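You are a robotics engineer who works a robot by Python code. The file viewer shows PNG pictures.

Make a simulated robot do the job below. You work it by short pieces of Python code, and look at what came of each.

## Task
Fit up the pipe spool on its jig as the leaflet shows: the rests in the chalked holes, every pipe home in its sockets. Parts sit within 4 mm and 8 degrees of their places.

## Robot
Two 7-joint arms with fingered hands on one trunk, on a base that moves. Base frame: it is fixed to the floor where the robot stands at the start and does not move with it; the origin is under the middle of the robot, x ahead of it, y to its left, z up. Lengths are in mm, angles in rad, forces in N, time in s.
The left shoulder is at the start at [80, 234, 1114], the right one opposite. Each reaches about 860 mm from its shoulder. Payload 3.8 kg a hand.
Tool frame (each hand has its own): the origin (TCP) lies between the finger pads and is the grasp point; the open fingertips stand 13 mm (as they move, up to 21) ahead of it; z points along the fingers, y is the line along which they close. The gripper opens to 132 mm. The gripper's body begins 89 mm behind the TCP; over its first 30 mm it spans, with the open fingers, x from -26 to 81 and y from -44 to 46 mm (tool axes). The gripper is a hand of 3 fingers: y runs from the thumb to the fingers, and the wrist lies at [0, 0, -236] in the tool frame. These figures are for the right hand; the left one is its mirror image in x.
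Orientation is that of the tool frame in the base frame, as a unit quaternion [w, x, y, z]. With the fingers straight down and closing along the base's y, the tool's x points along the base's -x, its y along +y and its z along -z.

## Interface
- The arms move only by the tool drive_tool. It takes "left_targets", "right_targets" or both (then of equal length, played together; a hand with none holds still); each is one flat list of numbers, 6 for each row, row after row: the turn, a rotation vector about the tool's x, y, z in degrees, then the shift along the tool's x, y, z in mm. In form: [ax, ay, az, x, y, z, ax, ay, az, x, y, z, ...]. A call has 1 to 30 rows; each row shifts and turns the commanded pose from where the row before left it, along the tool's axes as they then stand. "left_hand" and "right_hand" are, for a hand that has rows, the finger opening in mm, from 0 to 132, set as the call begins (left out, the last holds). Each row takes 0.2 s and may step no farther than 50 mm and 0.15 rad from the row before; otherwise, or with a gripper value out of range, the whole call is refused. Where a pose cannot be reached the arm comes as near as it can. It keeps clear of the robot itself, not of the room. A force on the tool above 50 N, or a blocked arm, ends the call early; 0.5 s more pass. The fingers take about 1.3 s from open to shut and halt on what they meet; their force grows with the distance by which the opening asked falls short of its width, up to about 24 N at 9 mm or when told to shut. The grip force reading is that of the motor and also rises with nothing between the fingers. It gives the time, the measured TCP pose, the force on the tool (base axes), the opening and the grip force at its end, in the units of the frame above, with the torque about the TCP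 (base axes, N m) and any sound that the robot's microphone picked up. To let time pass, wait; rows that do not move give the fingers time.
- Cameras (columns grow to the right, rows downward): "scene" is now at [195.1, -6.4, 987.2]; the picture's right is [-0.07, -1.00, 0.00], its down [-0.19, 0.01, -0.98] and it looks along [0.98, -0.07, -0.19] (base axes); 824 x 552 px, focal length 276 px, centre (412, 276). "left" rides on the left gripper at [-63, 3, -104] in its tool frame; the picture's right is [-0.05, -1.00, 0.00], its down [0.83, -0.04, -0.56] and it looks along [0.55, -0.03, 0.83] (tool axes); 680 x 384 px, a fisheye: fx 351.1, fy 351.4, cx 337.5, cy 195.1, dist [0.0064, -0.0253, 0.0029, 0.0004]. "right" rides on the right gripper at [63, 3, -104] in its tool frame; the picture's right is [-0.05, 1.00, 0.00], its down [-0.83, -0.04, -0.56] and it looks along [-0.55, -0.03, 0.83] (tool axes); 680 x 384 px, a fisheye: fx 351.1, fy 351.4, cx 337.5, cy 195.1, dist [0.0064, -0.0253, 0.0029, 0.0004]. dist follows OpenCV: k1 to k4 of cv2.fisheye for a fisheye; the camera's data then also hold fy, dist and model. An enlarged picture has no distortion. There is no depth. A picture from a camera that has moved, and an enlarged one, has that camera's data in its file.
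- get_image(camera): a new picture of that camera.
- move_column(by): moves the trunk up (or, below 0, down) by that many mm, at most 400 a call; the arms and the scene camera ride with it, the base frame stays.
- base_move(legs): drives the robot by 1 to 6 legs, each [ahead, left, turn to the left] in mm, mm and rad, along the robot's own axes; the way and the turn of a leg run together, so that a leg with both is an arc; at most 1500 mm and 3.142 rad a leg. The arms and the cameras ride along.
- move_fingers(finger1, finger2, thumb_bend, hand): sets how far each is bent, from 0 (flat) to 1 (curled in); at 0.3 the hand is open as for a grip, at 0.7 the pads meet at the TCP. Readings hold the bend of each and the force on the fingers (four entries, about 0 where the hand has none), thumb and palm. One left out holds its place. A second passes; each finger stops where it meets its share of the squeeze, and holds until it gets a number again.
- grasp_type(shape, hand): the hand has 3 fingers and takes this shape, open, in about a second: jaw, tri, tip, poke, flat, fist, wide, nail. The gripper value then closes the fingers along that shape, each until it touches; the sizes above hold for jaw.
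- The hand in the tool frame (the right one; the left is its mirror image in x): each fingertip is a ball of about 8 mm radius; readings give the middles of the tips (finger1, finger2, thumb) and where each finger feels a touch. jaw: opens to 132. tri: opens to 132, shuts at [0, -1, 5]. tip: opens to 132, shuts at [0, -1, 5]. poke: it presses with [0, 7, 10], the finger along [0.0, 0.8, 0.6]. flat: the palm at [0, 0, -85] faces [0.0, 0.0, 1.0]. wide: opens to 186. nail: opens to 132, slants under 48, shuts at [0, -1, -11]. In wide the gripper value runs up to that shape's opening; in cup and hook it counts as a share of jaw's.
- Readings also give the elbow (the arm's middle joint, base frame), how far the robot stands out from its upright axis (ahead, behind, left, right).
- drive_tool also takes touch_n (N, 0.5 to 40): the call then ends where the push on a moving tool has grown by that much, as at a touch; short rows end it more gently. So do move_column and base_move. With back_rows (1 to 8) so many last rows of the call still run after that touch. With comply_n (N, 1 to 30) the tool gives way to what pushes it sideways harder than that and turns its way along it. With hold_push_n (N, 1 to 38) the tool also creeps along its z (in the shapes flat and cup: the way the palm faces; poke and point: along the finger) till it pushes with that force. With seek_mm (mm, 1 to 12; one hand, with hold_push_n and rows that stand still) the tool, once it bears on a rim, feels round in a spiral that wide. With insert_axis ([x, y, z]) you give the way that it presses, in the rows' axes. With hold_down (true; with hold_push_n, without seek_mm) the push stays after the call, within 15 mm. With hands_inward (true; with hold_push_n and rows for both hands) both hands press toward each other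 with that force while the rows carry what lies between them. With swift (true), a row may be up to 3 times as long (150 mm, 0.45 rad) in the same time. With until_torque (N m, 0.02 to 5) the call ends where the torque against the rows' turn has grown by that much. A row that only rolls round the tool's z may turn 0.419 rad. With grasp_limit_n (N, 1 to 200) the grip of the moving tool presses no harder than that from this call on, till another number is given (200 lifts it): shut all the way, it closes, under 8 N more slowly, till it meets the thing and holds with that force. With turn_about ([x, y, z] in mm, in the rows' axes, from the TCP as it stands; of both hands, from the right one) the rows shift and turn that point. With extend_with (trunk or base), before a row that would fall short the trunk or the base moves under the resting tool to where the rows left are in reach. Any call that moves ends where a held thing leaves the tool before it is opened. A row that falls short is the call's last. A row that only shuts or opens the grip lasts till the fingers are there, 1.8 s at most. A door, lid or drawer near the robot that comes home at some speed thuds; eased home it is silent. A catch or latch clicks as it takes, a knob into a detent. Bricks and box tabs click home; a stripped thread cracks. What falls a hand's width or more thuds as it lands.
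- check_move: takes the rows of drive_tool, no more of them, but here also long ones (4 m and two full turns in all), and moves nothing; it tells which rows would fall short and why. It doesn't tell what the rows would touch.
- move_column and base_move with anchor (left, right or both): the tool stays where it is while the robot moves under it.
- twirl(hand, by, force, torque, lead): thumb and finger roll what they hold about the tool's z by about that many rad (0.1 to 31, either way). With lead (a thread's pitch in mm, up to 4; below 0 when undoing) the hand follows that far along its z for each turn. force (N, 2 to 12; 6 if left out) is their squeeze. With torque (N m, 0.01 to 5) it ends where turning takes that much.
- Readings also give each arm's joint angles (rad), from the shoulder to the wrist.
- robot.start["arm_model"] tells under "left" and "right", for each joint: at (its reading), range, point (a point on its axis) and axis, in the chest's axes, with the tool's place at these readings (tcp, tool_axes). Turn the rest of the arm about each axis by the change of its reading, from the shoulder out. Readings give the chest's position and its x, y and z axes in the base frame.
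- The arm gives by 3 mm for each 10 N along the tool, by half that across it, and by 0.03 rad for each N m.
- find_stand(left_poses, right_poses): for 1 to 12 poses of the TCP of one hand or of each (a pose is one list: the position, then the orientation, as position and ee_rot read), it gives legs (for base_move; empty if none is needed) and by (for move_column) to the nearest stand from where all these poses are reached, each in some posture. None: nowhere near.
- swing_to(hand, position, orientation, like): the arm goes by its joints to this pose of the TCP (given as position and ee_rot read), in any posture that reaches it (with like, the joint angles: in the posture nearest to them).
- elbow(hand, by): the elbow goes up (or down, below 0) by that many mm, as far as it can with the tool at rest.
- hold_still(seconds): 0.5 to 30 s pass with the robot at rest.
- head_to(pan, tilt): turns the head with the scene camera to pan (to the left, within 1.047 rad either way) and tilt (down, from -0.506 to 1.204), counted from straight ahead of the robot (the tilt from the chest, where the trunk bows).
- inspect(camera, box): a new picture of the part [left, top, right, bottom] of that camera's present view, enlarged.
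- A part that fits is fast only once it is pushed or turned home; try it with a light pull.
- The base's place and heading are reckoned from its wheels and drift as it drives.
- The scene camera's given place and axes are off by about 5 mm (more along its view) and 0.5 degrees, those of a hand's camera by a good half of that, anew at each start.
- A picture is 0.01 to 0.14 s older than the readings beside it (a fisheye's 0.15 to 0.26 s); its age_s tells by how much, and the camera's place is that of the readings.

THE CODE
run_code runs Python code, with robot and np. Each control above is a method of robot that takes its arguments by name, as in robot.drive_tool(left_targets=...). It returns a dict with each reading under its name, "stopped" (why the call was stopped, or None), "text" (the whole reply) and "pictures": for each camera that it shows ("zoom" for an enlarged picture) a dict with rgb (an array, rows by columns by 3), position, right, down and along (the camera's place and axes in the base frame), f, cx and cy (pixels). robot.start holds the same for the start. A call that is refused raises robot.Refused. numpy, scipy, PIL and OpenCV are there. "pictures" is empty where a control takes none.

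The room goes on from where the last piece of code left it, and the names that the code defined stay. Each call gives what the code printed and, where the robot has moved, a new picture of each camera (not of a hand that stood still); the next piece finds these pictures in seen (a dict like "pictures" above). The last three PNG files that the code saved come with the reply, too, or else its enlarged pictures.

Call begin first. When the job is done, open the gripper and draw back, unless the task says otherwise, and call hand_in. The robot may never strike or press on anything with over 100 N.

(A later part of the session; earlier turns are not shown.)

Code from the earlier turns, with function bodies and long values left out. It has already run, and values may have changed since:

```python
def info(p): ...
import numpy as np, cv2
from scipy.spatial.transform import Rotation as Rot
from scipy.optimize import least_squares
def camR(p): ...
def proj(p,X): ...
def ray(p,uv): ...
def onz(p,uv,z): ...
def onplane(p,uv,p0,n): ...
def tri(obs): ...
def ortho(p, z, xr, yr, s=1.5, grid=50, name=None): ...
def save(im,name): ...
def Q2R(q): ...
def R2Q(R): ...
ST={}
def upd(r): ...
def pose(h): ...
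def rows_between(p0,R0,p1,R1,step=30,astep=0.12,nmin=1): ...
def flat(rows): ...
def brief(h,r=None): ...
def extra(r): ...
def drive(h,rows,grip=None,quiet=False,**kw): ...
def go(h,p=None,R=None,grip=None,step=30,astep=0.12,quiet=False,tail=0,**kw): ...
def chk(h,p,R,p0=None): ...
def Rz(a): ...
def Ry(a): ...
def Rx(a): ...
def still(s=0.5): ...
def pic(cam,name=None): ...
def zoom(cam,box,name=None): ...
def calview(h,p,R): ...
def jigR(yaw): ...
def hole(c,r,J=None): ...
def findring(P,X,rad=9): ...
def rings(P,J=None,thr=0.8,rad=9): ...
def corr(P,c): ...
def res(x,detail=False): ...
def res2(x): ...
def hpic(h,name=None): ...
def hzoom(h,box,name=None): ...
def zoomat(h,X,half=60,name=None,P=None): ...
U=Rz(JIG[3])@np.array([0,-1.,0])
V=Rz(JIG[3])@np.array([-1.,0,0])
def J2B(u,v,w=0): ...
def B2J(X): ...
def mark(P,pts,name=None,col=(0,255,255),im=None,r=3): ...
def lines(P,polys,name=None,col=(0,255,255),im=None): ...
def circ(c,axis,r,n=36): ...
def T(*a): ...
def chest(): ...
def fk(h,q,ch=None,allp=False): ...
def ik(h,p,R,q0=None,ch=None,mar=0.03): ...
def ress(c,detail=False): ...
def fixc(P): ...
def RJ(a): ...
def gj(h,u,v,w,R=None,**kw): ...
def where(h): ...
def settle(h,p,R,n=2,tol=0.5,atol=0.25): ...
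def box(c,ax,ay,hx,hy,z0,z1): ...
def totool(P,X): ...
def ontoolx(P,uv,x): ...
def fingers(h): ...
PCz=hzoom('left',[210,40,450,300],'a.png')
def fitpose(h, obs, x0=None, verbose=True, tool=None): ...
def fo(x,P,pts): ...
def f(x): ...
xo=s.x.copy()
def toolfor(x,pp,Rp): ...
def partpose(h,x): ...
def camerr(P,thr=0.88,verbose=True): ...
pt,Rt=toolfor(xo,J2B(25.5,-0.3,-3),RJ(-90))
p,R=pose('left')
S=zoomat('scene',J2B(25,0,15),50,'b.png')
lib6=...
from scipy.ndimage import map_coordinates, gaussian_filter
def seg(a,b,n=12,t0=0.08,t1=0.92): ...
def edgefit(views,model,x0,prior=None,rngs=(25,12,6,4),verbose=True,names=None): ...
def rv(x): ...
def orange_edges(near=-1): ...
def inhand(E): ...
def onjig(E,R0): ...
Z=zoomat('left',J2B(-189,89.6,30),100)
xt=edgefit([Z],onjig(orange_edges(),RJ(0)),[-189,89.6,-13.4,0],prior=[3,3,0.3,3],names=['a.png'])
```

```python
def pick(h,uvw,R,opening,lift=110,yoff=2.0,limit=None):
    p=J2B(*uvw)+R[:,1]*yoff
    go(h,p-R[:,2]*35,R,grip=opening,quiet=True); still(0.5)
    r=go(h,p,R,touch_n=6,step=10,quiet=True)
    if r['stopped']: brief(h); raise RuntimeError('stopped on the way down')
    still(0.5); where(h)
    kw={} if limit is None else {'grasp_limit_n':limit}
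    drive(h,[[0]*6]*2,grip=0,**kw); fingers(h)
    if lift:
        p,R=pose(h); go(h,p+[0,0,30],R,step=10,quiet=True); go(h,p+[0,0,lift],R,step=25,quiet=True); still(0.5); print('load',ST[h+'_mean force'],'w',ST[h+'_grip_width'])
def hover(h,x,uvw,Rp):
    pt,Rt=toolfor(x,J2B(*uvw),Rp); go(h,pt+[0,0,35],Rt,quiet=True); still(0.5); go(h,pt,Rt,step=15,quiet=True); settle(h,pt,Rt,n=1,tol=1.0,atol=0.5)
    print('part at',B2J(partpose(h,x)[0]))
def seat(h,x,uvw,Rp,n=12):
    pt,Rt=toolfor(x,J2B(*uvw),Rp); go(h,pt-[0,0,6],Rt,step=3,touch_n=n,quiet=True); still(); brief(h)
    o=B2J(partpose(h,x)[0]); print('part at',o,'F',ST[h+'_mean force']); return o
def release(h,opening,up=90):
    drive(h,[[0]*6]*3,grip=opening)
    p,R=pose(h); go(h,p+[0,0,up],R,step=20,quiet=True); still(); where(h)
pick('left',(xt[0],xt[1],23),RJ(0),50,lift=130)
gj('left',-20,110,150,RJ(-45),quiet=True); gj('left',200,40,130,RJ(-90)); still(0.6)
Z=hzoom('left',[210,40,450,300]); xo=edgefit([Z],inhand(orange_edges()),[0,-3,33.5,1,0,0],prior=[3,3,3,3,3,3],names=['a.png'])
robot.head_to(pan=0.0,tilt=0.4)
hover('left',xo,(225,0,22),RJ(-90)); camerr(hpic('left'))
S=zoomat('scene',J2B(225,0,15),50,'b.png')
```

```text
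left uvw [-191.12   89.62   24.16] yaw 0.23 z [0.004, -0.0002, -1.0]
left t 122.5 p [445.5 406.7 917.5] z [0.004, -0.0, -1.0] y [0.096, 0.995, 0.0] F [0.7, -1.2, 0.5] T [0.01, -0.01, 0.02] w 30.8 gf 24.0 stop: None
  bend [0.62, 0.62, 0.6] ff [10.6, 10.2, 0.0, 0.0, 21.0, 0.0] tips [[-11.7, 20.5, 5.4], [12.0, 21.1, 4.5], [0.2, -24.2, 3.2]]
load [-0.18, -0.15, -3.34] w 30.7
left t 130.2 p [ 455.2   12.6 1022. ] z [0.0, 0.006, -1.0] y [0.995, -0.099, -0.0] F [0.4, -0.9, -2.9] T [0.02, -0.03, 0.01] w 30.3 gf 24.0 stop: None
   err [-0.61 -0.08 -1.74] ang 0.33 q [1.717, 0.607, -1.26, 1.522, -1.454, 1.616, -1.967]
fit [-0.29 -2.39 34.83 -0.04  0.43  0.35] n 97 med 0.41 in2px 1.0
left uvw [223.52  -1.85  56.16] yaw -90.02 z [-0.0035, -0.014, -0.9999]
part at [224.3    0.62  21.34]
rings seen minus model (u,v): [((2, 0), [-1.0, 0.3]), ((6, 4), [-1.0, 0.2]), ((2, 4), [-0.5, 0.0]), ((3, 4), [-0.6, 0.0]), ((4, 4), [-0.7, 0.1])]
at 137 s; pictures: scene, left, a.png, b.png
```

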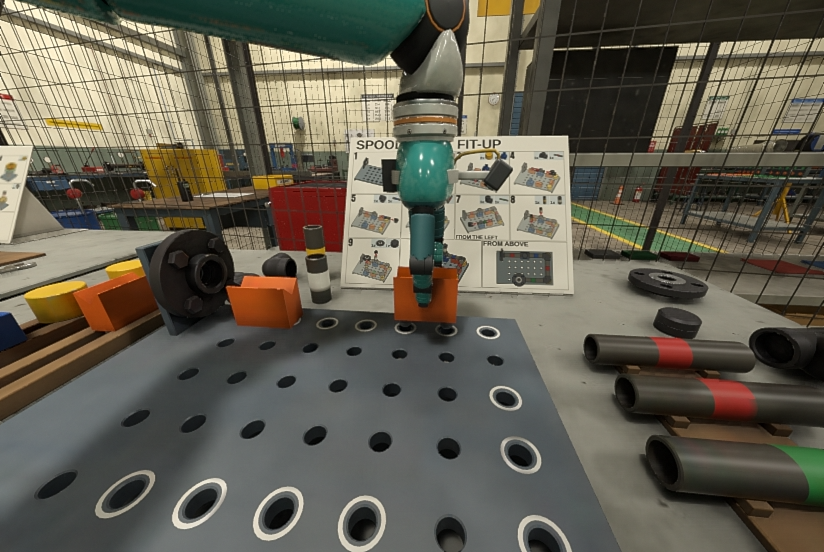

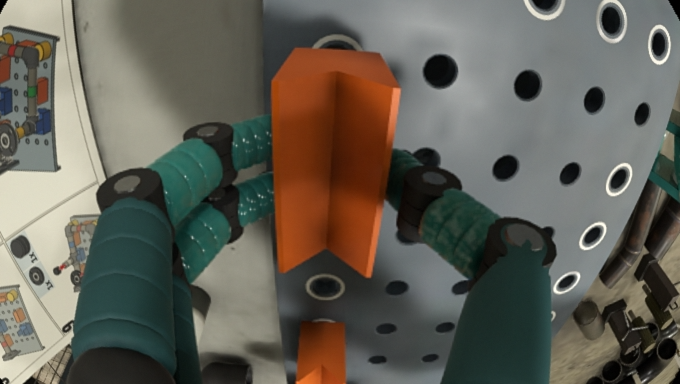

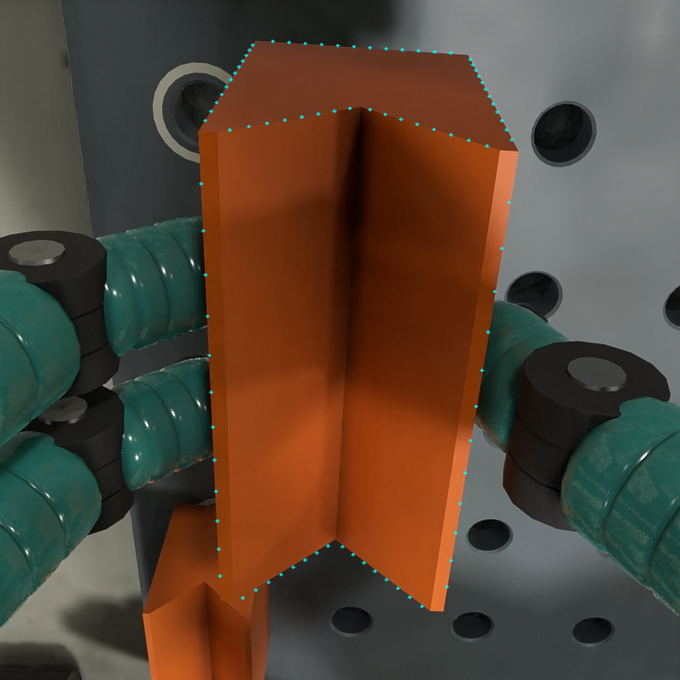

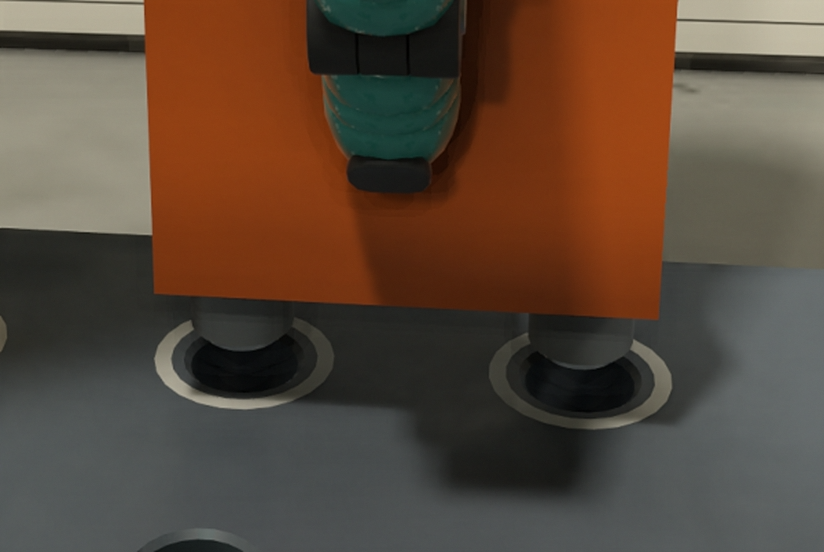

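```python
o=seat('left',xo,(224.5,0,0),RJ(-90))
assert o[2]<2
S=zoomat('scene',J2B(225,0,15),50,'b.png')
release('left',56,110)
gj('left',-20,110,160,RJ(-50),step=40,astep=0.14,quiet=True); gj('left',-189,20,170,RJ(0),step=40,astep=0.14,grip=50,quiet=True); gj('left',-189,-6,100,RJ(0)); still(0.6)
Z=zoomat('left',J2B(-189,-6,30),100)
xt=edgefit([Z],onjig(orange_edges(),RJ(0)),[-189,-5.5,-10.7,0],prior=[3,3,0.3,3],names=['a.png'])
```

```text
left t 140.6 p [495.9 -16.  937.8] z [0.001, -0.004, -1.0] y [0.996, -0.092, 0.002] F [-1.9, -0.2, -3.9] T [0.01, 0.05, 0.01] w 30.3 gf 24.4 stop: None
part at [224.98  -0.42   9.23] F [-1.65, 0.18, -2.85]
Traceback (most recent call last):
  File "code30", line 2, in <module>
    assert o[2]<2
           ^^^^^^
AssertionError
at 141 s; pictures: scene, left
```

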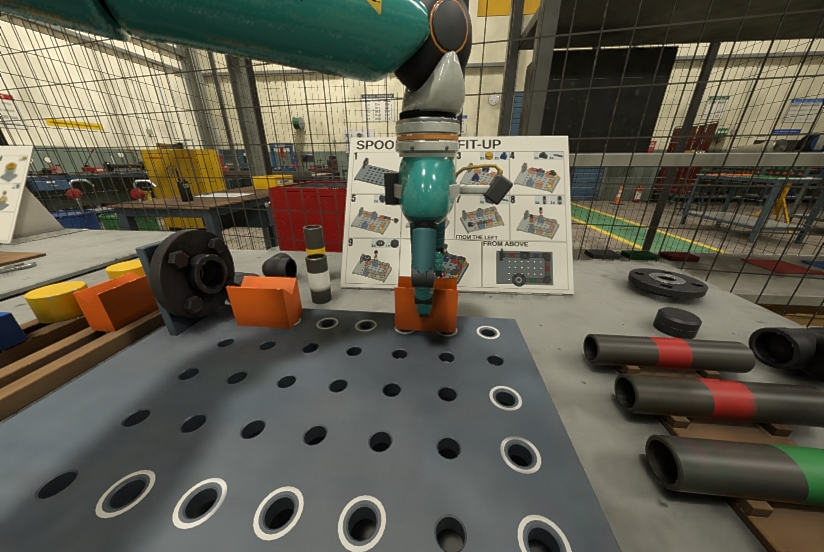

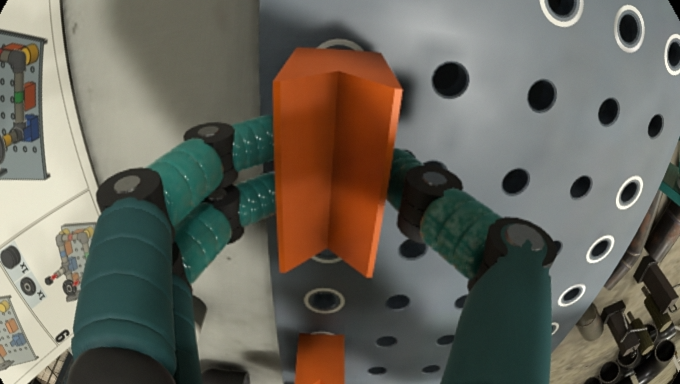

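```python
r=still(1.0); print(r['text']); print(B2J(partpose('left',xo)[0]))
r=drive('left',[[0,0,0,0,0,2]]*7,touch_n=12); print(r['text']);print(B2J(partpose('left',xo)[0]))
```

```text
clock: 141.6
left_position: [495.9, -16.0, 937.7]
left_ee_rot: [0.002, 0.739, 0.674, -0.001]
left_contact_force: [-1.4, 0.3, -3.1]
left_mean force: [-1.46, 0.43, -2.85]
left_wrist_torque: [0.02, 0.06, 0.0]
left_grip_width: 30.3
left_finger_force: 24.0
left_shape: jaw
left_bend: [0.63, 0.63, 0.6]
left_finger forces: [11.4, 10.6, 0.0, 0.0, 23.4, 0.0]
left_fingertips: [[-11.9, 20.0, 3.6], [11.6, 20.6, 4.1], [0.4, -24.5, 4.5]]
left_touch: [[-11.0, 15.4, 4.0], [11.9, 15.7, 4.5], [0.3, -19.7, 3.8]]
left_joint angles: [1.628, 0.433, -1.339, 1.253, -1.56, 1.496, -2.089]
left_elbow: [345.2, 242.1, 1196.7]
right_position: [327.0, -328.5, 1103.9]
right_ee_rot: [0.011, -0.002, 1.0, -0.001]
right_contact_force: [0.2, 0.2, 0.6]
right_mean force: [-0.06, -0.2, -0.12]
right_wrist_torque: [0.02, 0.01, -0.01]
right_grip_width: 131.7
right_finger_force: 0.1
right_shape: jaw
right_bend: [0.3, 0.3, 0.3]
right_finger forces: [0.1, 0.0, 0.0, 0.1, 0.1, 0.1]
right_fingertips: [[12.5, 74.1, 4.5], [-12.3, 73.8, 4.5], [0.2, -74.8, 4.1]]
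right_joint angles: [1.667, 1.721, -1.197, 2.164, 1.97, -1.641, -0.73]
right_elbow: [107.4, -531.2, 1302.8]
trunk travel left (down, up): [-484.0, -3.0]
robot x, y, heading: [2.2, -1.6, -0.002]
stands out: [558.0, 280.0, 318.0, 606.0]
chest position: [-20.7, -0.3, 1185.2]
chest axes: [[0.9942, 0.0, -0.1078], [0.0, 1.0, 0.0], [0.1078, 0.0, 0.9942]]
head pan, tilt: [0.0, 0.4]
[224.98  -0.42   9.13]
left t 143.2 p [495.6 -15.7 929.7] z [0.001, -0.004, -1.0] y [0.996, -0.092, 0.002] F [-0.1, 1.5, 7.1] T [0.03, 0.03, 0.0] w 30.4 gf 24.1 stop: None
clock: 143.2
left_position: [495.6, -15.7, 929.7]
left_ee_rot: [0.002, 0.739, 0.674, -0.001]
left_contact_force: [-0.1, 1.5, 7.1]
left_wrist_torque: [0.03, 0.03, 0.0]
left_grip_width: 30.4
left_finger_force: 24.1
left_shape: jaw
left_bend: [0.63, 0.63, 0.6]
left_finger forces: [11.9, 11.1, 0.0, 0.1, 24.1, 0.0]
left_fingertips: [[-11.9, 20.0, 3.6], [11.6, 20.6, 4.1], [0.4, -24.5, 4.5]]
left_touch: [[-10.9, 15.3, 3.6], [11.7, 15.6, 4.2], [-0.2, -19.3, 3.7]]
left_joint angles: [1.614, 0.428, -1.346, 1.25, -1.573, 1.48, -2.091]
left_elbow: [344.9, 241.6, 1189.7]
right_position: [327.8, -328.8, 1103.3]
right_ee_rot: [0.011, -0.002, 1.0, -0.001]
right_contact_force: [0.2, -0.8, 0.0]
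right_wrist_torque: [0.0, 0.02, 0.0]
right_grip_width: 131.7
right_finger_force: 0.1
right_shape: jaw
right_bend: [0.3, 0.3, 0.3]
right_finger forces: [0.0, 0.1, 0.1, 0.0, 0.0, 0.0]
right_fingertips: [[12.5, 74.1, 4.5], [-12.3, 73.8, 4.5], [0.2, -74.8, 4.1]]
right_joint angles: [1.665, 1.719, -1.197, 2.162, 1.969, -1.641, -0.73]
right_elbow: [107.4, -531.2, 1302.8]
left joints allow a turn about the tool's z of: [0.873, -5.061]
trunk travel left (down, up): [-484.0, -3.0]
robot x, y, heading: [2.2, -1.6, -0.002]
stands out: [557.0, 280.0, 319.0, 606.0]
chest position: [-21.4, 0.4, 1186.0]
chest axes: [[0.9944, 0.0001, -0.1058], [-0.0001, 1.0, -0.0001], [0.1058, 0.0001, 0.9944]]
head pan, tilt: [0.0, 0.4]
[224.72  -0.09   1.13]
at 143 s; pictures: scene, left
```

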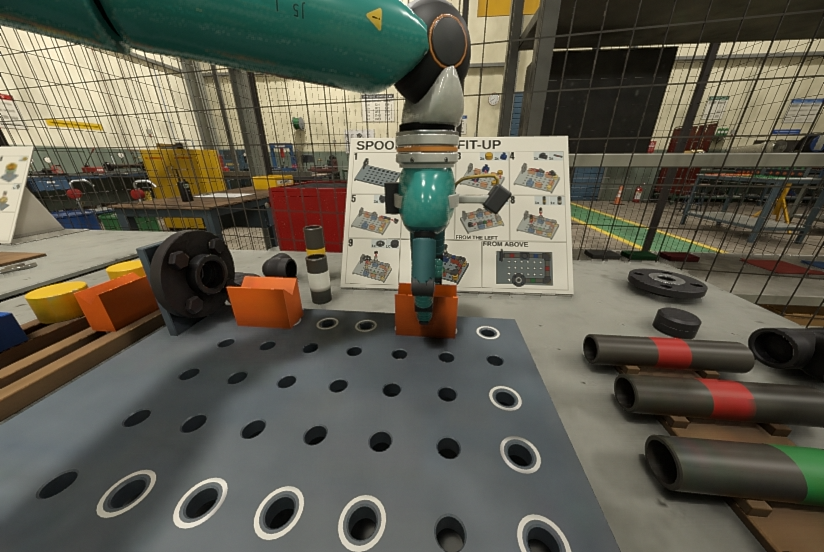

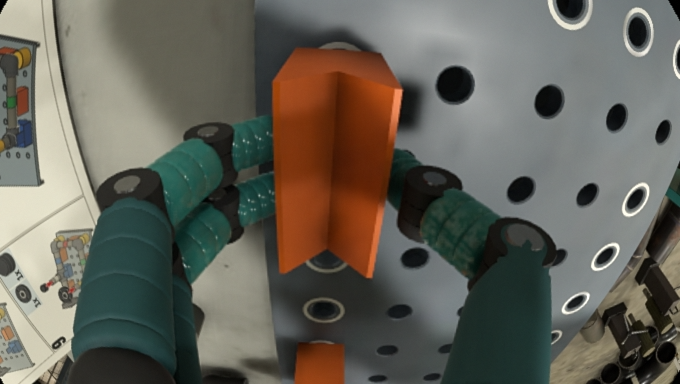

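```python
def seat(h,x,uvw,Rp,n=12):
    pt,Rt=toolfor(x,J2B(*uvw),Rp)
    for i in range(3):
        r=go(h,pt-[0,0,6],Rt,step=2.5,touch_n=n,quiet=True); st=r['stopped']; still()
        o=B2J(partpose(h,x)[0]); F=ST[h+'_mean force']; print('part at',o,'F',F,'stop:',st)
        if F[2]>2: break
    return o
drive('left',[[0,0,0,0,0,1]]*3,touch_n=8); print(B2J(partpose('left',xo)[0]))
release('left',56,110)
S=zoomat('scene',J2B(225,0,15),50); lines(S,box(J2B(225,0),V,U,16.8,35,0,53.1),'b.png')
gj('left',-20,110,160,RJ(-50),step=40,astep=0.14,quiet=True); gj('left',-189,20,170,RJ(0),step=40,astep=0.14,grip=50,quiet=True); gj('left',-189,-6,100,RJ(0)); still(0.6)
Z=zoomat('left',J2B(-189,-6,30),100)
xt=edgefit([Z],onjig(orange_edges(),RJ(0)),[-189,-5.5,-10.7,0],prior=[3,3,0.3,3],names=['a.png'])
```

```text
left t 144.1 p [495.7 -15.7 929.2] z [0.002, -0.009, -1.0] y [0.996, -0.089, 0.003] F [-1.9, 2.3, 14.5] T [0.01, 0.04, -0.01] w 30.5 gf 24.3 stop: None
[224.86  -0.25   0.62]
left t 147.6 p [496.4 -16.  943.5] z [0.003, -0.006, -1.0] y [0.996, -0.089, 0.003] F [0.6, -0.1, -0.1] T [0.01, 0.01, -0.02] w 56.0 gf 0.0 stop: None
left uvw [225.66  -3.57 133.86] yaw -89.37 z [0.0027, -0.003, -1.0]
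left t 157.5 p [538.9 394.9 993.3] z [0.0, 0.004, -1.0] y [0.096, 0.995, 0.004] F [0.2, 0.2, 0.4] T [0.0, -0.01, -0.02] w 48.5 gf 0.0 stop: None
   err [-1.53 -0.24 -0.44] ang 0.32 q [1.468, 1.197, -1.262, 1.222, -1.463, 1.564, -1.328]
fit [-189.59   -6.05  -10.45    0.12] n 96 med 0.46 in2px 1.0
at 158 s; pictures: scene, right, left, b.png, a.png
```

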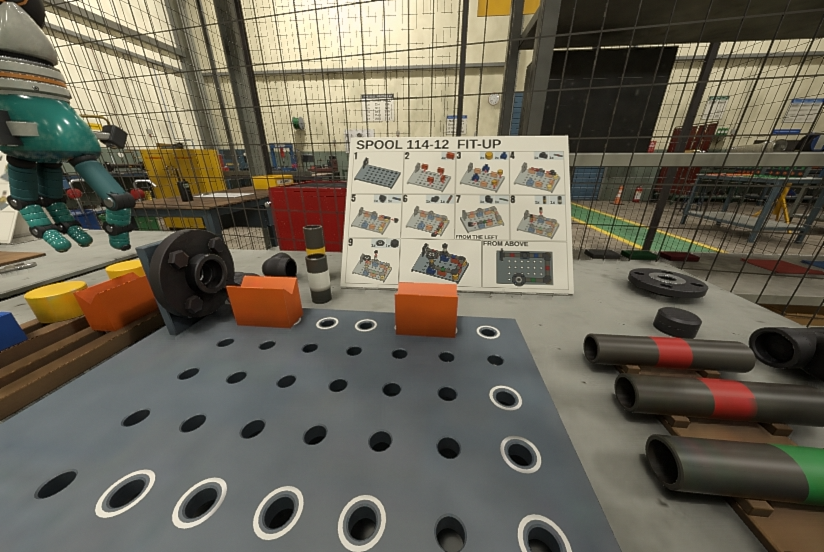

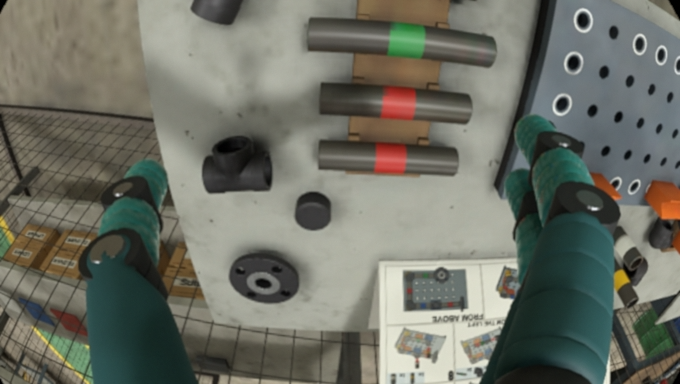

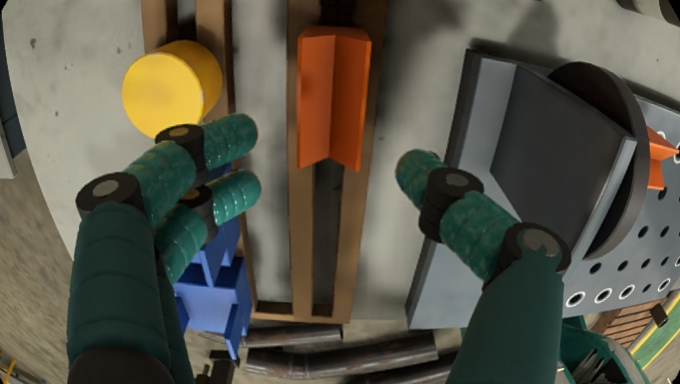

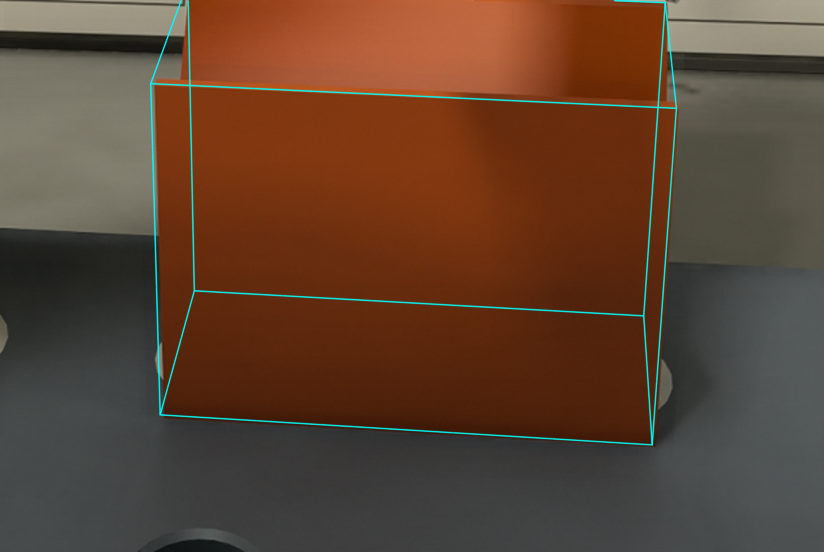

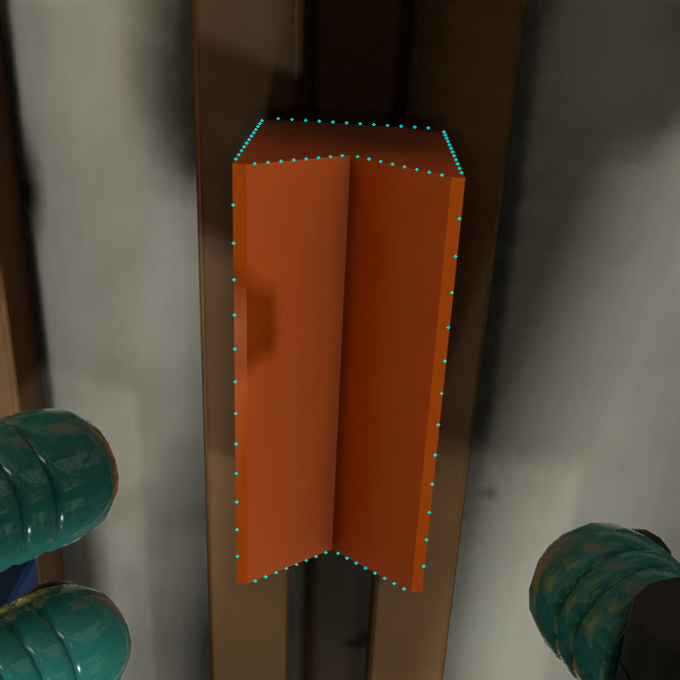

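```python
pick('left',(xt[0],xt[1],23),RJ(0),50,lift=130)
gj('left',-189,130,160,RJ(0),quiet=True); gj('left',100,130,140,RJ(0),quiet=True,step=40);gj('left',300,125,110,RJ(0)); still(0.6)
Z=hzoom('left',[210,40,450,300]); xo=edgefit([Z],inhand(orange_edges()),[0,-3,33.5,1,0,0],prior=[3,3,3,3,3,3],names=['a.png'])
robot.head_to(pan=-0.3,tilt=0.5)
hover('left',xo,(300,125,22),RJ(0)); camerr(hpic('left'))
S=zoomat('scene',J2B(300,125,15),70,'b.png')
```

```text
left uvw [-189.19   -6.36   22.26] yaw -0.23 z [0.0001, 0.002, -1.0]
left t 164.0 p [540.8 395.4 915.7] z [0.0, 0.002, -1.0] y [0.106, 0.994, 0.002] F [-0.4, -0.7, 0.1] T [0.01, -0.01, -0.04] w 28.7 gf 23.9 stop: None
  bend [0.62, 0.62, 0.61] ff [11.3, 11.0, 0.0, 0.1, 22.7, 0.0] tips [[-12.2, 20.4, 5.2], [11.2, 21.2, 5.1], [-0.2, -24.1, 4.1]]
load [0.1, -0.01, -3.47] w 28.6
left t 173.3 p [ 361.2  -78.8 1003. ] z [-0.0, -0.002, -1.0] y [0.094, 0.996, -0.002] F [-0.4, 0.0, -3.5] T [0.01, 0.01, 0.02] w 28.6 gf 24.1 stop: None
   err [-0.05 -0.47 -0.74] ang 0.36 q [1.805, 0.415, -1.325, 1.655, -1.428, 1.52, -0.061]
fit [-1.81 -2.12 33.93  0.16  0.49 -0.08] n 98 med 0.42 in2px 1.0
left uvw [298.78 127.18  56.66] yaw 0.11 z [0.0078, -0.0044, -1.0]
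part at [301.02 125.09  22.75]
rings seen minus model (u,v): [((1, 4), [-2.1, 1.8]), ((2, 4), [-1.4, 1.7])]
at 179 s; pictures: scene, left, a.png, b.png
```

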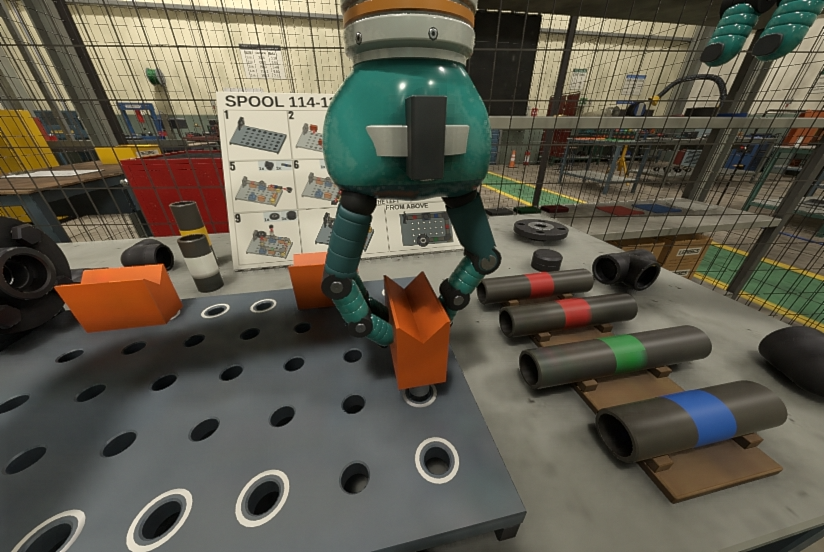

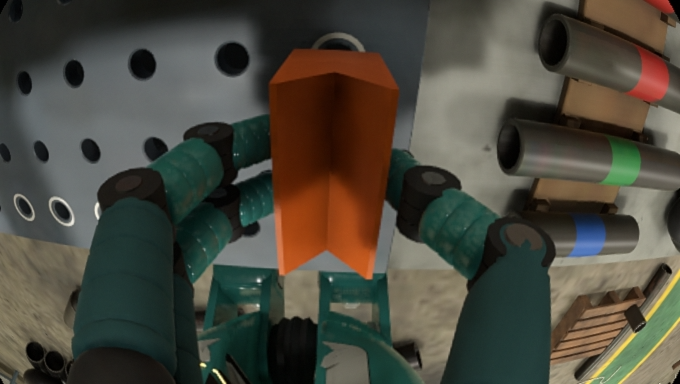

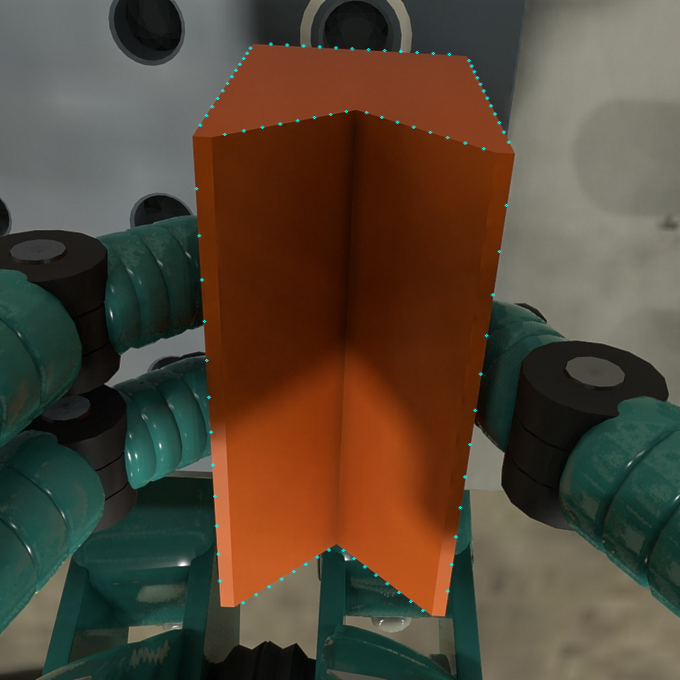

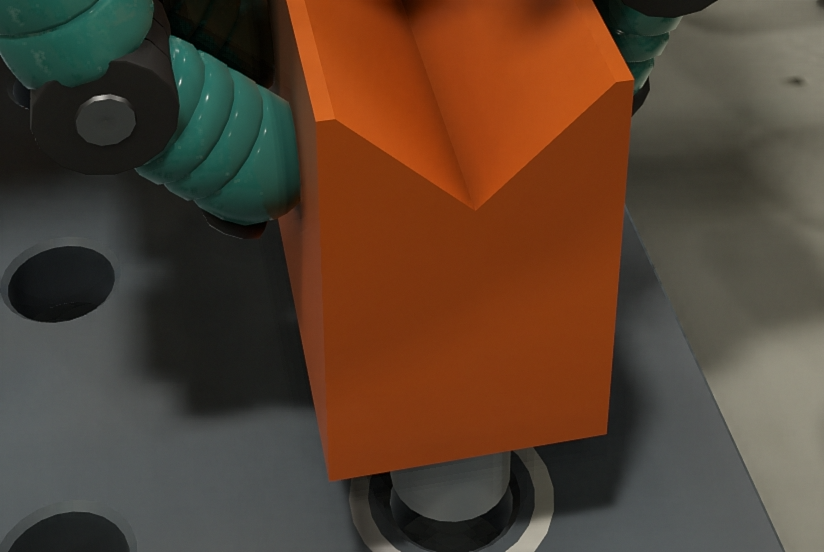

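```python
o=seat('left',xo,(299.5,125.7,0),RJ(0))
assert o[2]<2
release('left',56,110)
S=zoomat('scene',J2B(300,125,15),70); lines(S,box(J2B(300,125),U,V,16.8,35,0,53.1),'b.png')
gj('left',100,130,150,RJ(0),quiet=True,step=40); gj('left',-150,120,170,RJ(0),quiet=True,step=40,grip=50)
r=upd(robot.move_column(by=-75)); print(ST['chest position'],ST['chest axes'],r['stopped']); where('left'); where('right')
chk('left',J2B(-189,-102,100),RJ(0));
```

```text
part at [300.27 125.64   7.45] F [0.73, -1.77, -3.62] stop: stopped in row 12 (left hand): the force on the tool changed by as much as was asked; the commanded pose now lies on the row's line, as far along as the tool got
part at [300.66 125.7    5.95] F [0.51, -1.25, -3.41] stop: stopped in row 6 (left hand): the force on the tool changed by as much as was asked; the commanded pose now lies on the row's line, as far along as the tool got
part at [298.96 123.89  -0.06] F [0.63, -2.69, 7.69] stop: None
left t 190.5 p [361.7 -76.8 939.5] z [0.008, -0.0, -1.0] y [0.104, 0.995, 0.0] F [0.0, 0.1, 0.5] T [0.01, -0.03, 0.0] w 55.5 gf 0.0 stop: None
left uvw [297.6  126.39 136.86] yaw -0.23 z [0.008, -0.0004, -1.0]
[30.2, -0.1, 1110.0] [[0.9231, 0.0, -0.3846], [0.0, 1.0, 0.0001], [0.3846, -0.0001, 0.9231]] None
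left uvw [-150.97  119.15   89.56] yaw 0.23 z [-0.0122, -0.0034, -0.9999]
right uvw [552.88 135.45 147.36] yaw 5.84 z [0.046, -0.006, -0.9989]
every row is in reach
left fingertips at the last pose, as now bent (base frame): [[651.0, 417.0, 994.0], [627.0, 419.0, 994.0], [632.0, 351.0, 995.0]]
at 199 s; pictures: scene, right, left, b.png
```

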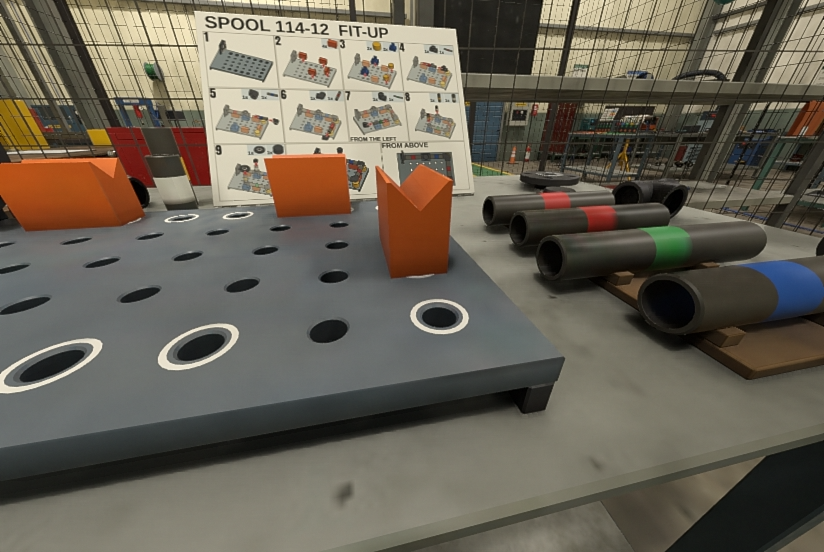

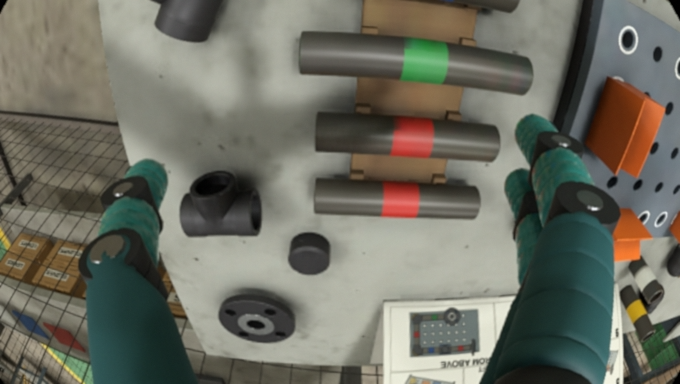

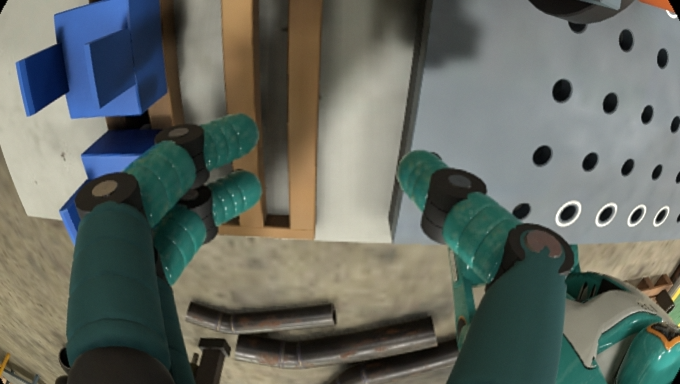

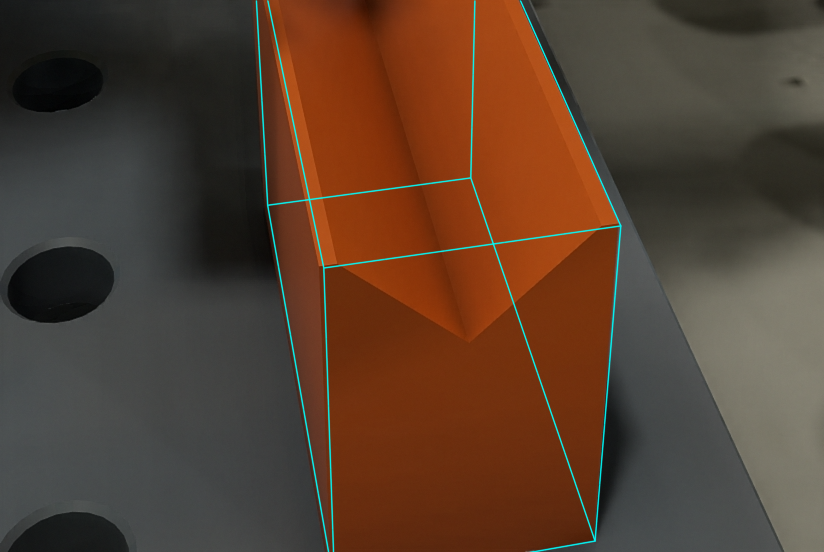

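```python
gj('left',-189,120,150,RJ(0),quiet=True); gj('left',-189,-102,150,RJ(0),quiet=True); gj('left',-189,-102,100,RJ(0)); still(0.6)
Z=zoomat('left',J2B(-189,-102,30),100)
xt=edgefit([Z],onjig(orange_edges(),RJ(0)),[-189.5,-102,-10.7,0],prior=[3,3,0.3,3],names=['a.png'])
pick('left',(xt[0],xt[1],23),RJ(0),50,lift=110)
gj('left',-189,130,135,RJ(0),quiet=True)
r=upd(robot.move_column(by=45)); print(ST['chest position'],ST['chest axes'],r['stopped']); where('left'); where('right')
```

```text
left t 203.6 p [635.5 384.9 993.9] z [0.002, 0.004, -1.0] y [0.098, 0.995, 0.004] F [-0.4, -0.3, -0.1] T [0.04, 0.02, 0.02] w 50.3 gf 0.2 stop: None
   err [-0.45 -0.66  0.16] ang 0.28 q [1.918, 1.108, -1.178, 0.859, -1.559, 1.778, -1.477]
fit [-188.72 -103.5   -11.18    0.16] n 96 med 0.49 in2px 1.0
left uvw [-192.07 -105.06   22.66] yaw 0.12 z [-0.0003, -0.006, -1.0]
left t 210.0 p [639.3 388.1 916.2] z [-0.0, -0.006, -1.0] y [0.098, 0.995, -0.006] F [-1.1, -0.8, 0.5] T [-0.02, 0.01, 0.0] w 30.1 gf 23.8 stop: None
  bend [0.62, 0.62, 0.6] ff [11.0, 9.9, 0.1, 0.0, 21.6, 0.1] tips [[-12.2, 20.6, 4.5], [12.1, 21.0, 4.7], [0.0, -24.4, 4.3]]
load [0.02, 0.05, -2.9] w 30.1
[4.5, -1.5, 1160.1] [[0.9701, 0.0, -0.2426], [0.0, 1.0, -0.0002], [0.2426, 0.0002, 0.9701]] None
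left uvw [-188.03  130.41  178.86] yaw 0.0 z [0.0001, 0.002, -1.0]
right uvw [552.54 134.07 188.56] yaw 5.85 z [0.042, 0.002, -0.9991]
at 217 s; pictures: scene, right, left, a.png
```

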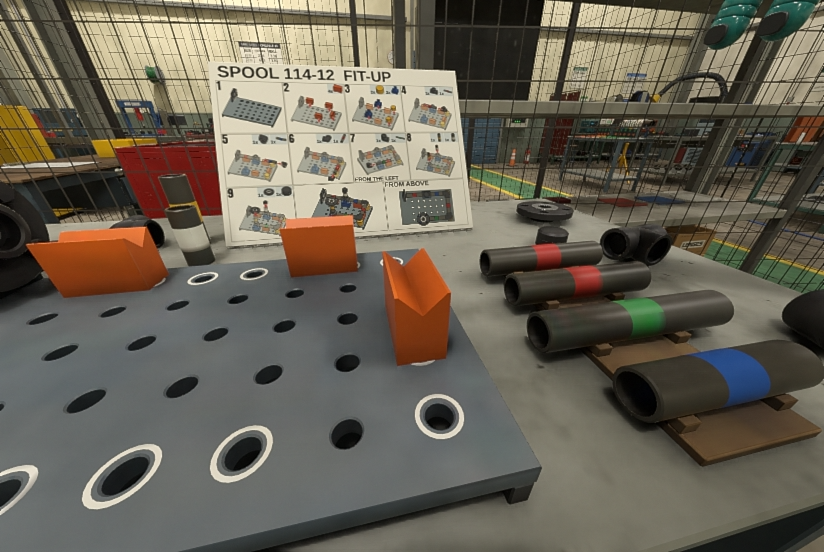

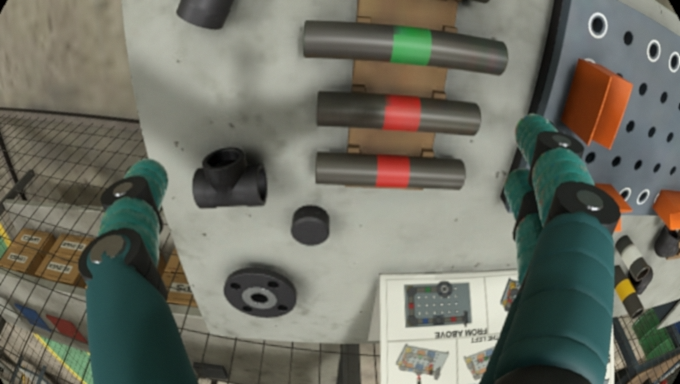

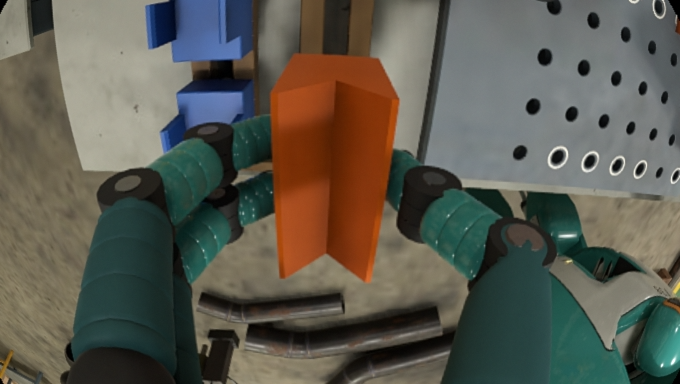

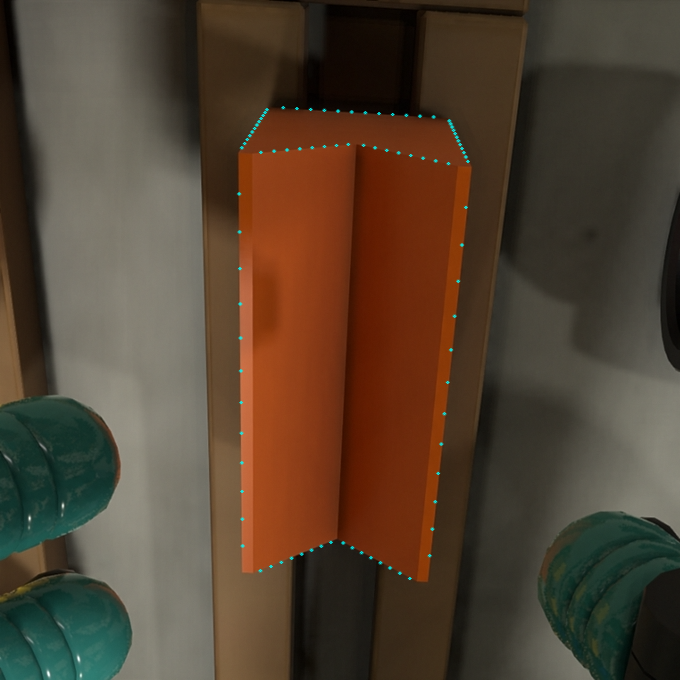

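```python
r=upd(robot.move_column(by=25)); print(ST['chest position'],r['stopped'])
robot.head_to(pan=0.2,tilt=0.6)
gj('left',20,140,150,RJ(-50),quiet=True,step=40); gj('left',175,170,110,RJ(-90)); still(0.6)
Z=hzoom('left',[210,40,450,300]); xo=edgefit([Z],inhand(orange_edges()),[0,-3,33.5,1,0,0],prior=[3,3,3,3,3,3],names=['a.png'])
hover('left',xo,(175,200,22),RJ(-90)); camerr(hpic('left')); brief('left')
S=zoomat('scene',J2B(175,200,15),100,'b.png')
```

```text
[-13.7, 0.1, 1180.3] None
left t 223.3 p [ 330.1   51.1 1002.1] z [-0.001, 0.007, -1.0] y [0.995, -0.105, -0.002] F [0.7, 0.0, -3.4] T [0.0, -0.04, -0.01] w 29.9 gf 23.6 stop: None
   err [ 1.14  0.56 -1.64] ang 0.49 q [1.518, 0.731, -1.04, 2.107, -1.517, 1.754, -1.564]
fit [ 1.9  -2.29 34.14 -0.06 -0.21  0.06] n 97 med 0.45 in2px 1.0
left uvw [176.97 197.3   56.26] yaw -90.27 z [-0.0022, 0.0114, -0.9999]
part at [174.68 199.69  22.16]
rings seen minus model (u,v): [((2, 0), [0.3, -0.7]), ((3, 0), [0.3, -0.6]), ((1, 4), [1.2, -0.4])]
left t 227.6 p [301.6  51.3 950. ] z [-0.002, 0.011, -1.0] y [0.995, -0.105, -0.003] F [-1.1, 0.9, -3.5] T [0.01, 0.02, -0.01] w 29.9 gf 24.1 stop: None
at 228 s; pictures: scene, right, left, a.png, b.png
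```

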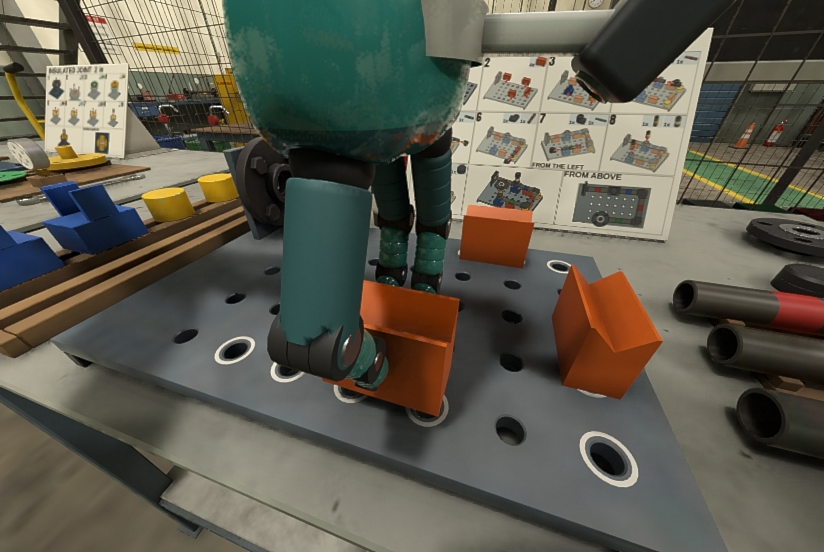

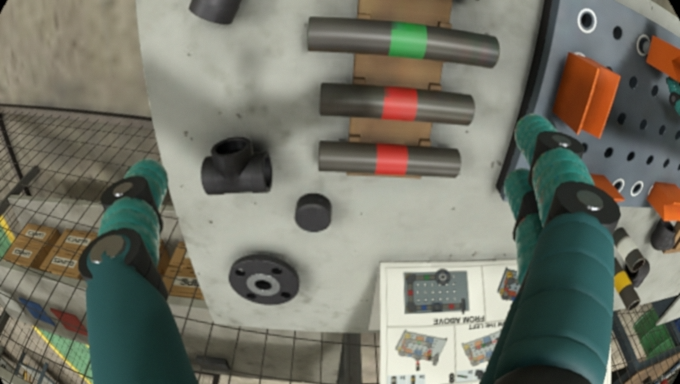

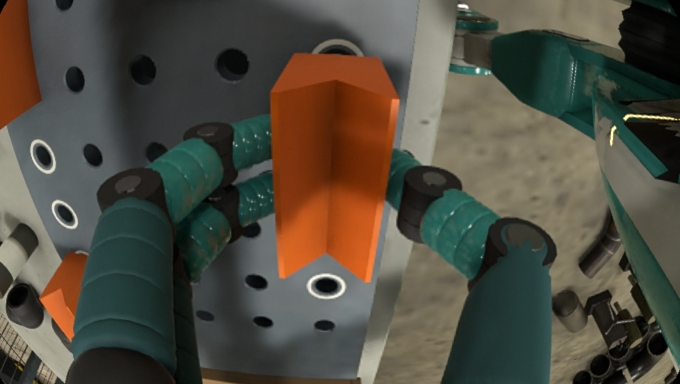

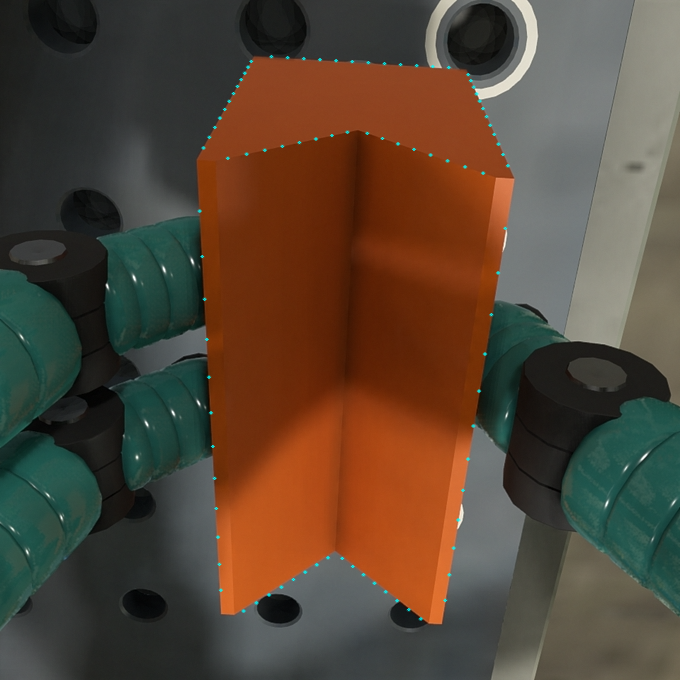

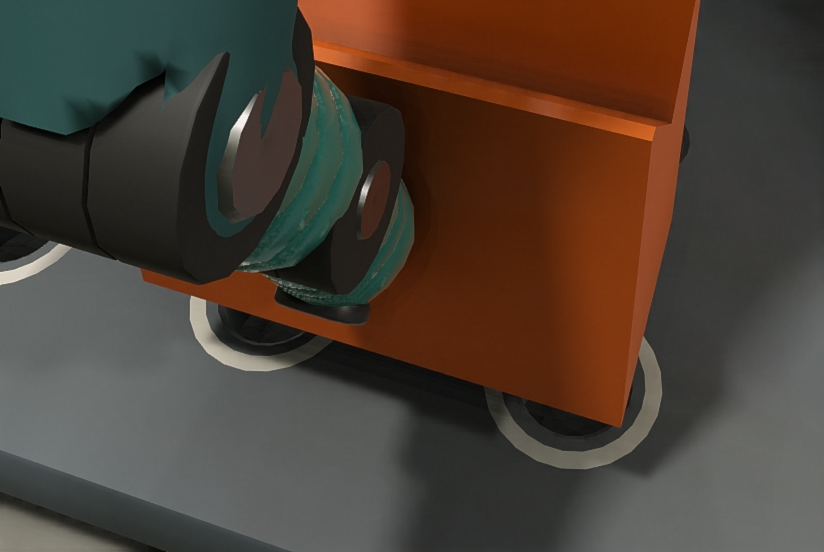

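```python
o=seat('left',xo,(175.3,199.6,0),RJ(-90))
assert o[2]<2
release('left',52,100)
S=zoomat('scene',J2B(175,200,15),100); lines(S,box(J2B(175,200),V,U,16.8,35,0,53.1),'b.png')
gj('left',20,140,150,RJ(-50),quiet=True,step=40); gj('left',-289,185,150,RJ(0),quiet=True,step=40,grip=80); gj('left',-289,185,120,RJ(0)); still(0.6)
robot.head_to(pan=0.9,tilt=0.4); still()
ZB=zoomat('left',J2B(-289,185,30),110,'a.png')
SB=zoomat('scene',J2B(-289,185,30),40,'c.png')
```

```text
part at [175.93 199.99   1.84] F [0.22, 0.2, -0.68] stop: stopped in row 12 (left hand): the force on the tool changed by as much as was asked; the commanded pose now lies on the row's line, as far along as the tool got
part at [176.23 200.08   1.82] F [-0.68, 0.38, -0.51] stop: stopped in row 4 (left hand): the force on the tool changed by as much as was asked; the commanded pose now lies on the row's line, as far along as the tool got
part at [175.9  200.15   1.83] F [-0.27, -0.04, -1.08] stop: stopped in row 4 (left hand): the force on the tool changed by as much as was asked; the commanded pose now lies on the row's line, as far along as the tool got
left t 236.5 p [300.7  50.4 927.2] z [-0.001, 0.007, -1.0] y [0.995, -0.097, -0.002] F [0.2, -0.1, -0.9] T [-0.02, -0.06, 0.0] w 51.8 gf 0.0 stop: None
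left uvw [177.38 195.34 133.16] yaw -89.86 z [-0.0011, 0.0071, -1.0]
left t 243.9 p [ 358.8  513.6 1013.3] z [0.004, -0.0, -1.0] y [0.1, 0.995, 0.0] F [-0.2, -0.2, -0.4] T [0.01, 0.0, 0.0] w 79.0 gf 0.2 stop: None
   err [-1.57 -0.12 -0.44] ang 0.23 q [1.059, 1.883, -0.997, 1.778, -1.286, 1.435, -1.463]
at 246 s; pictures: scene, left, b.png, a.png, c.png
```

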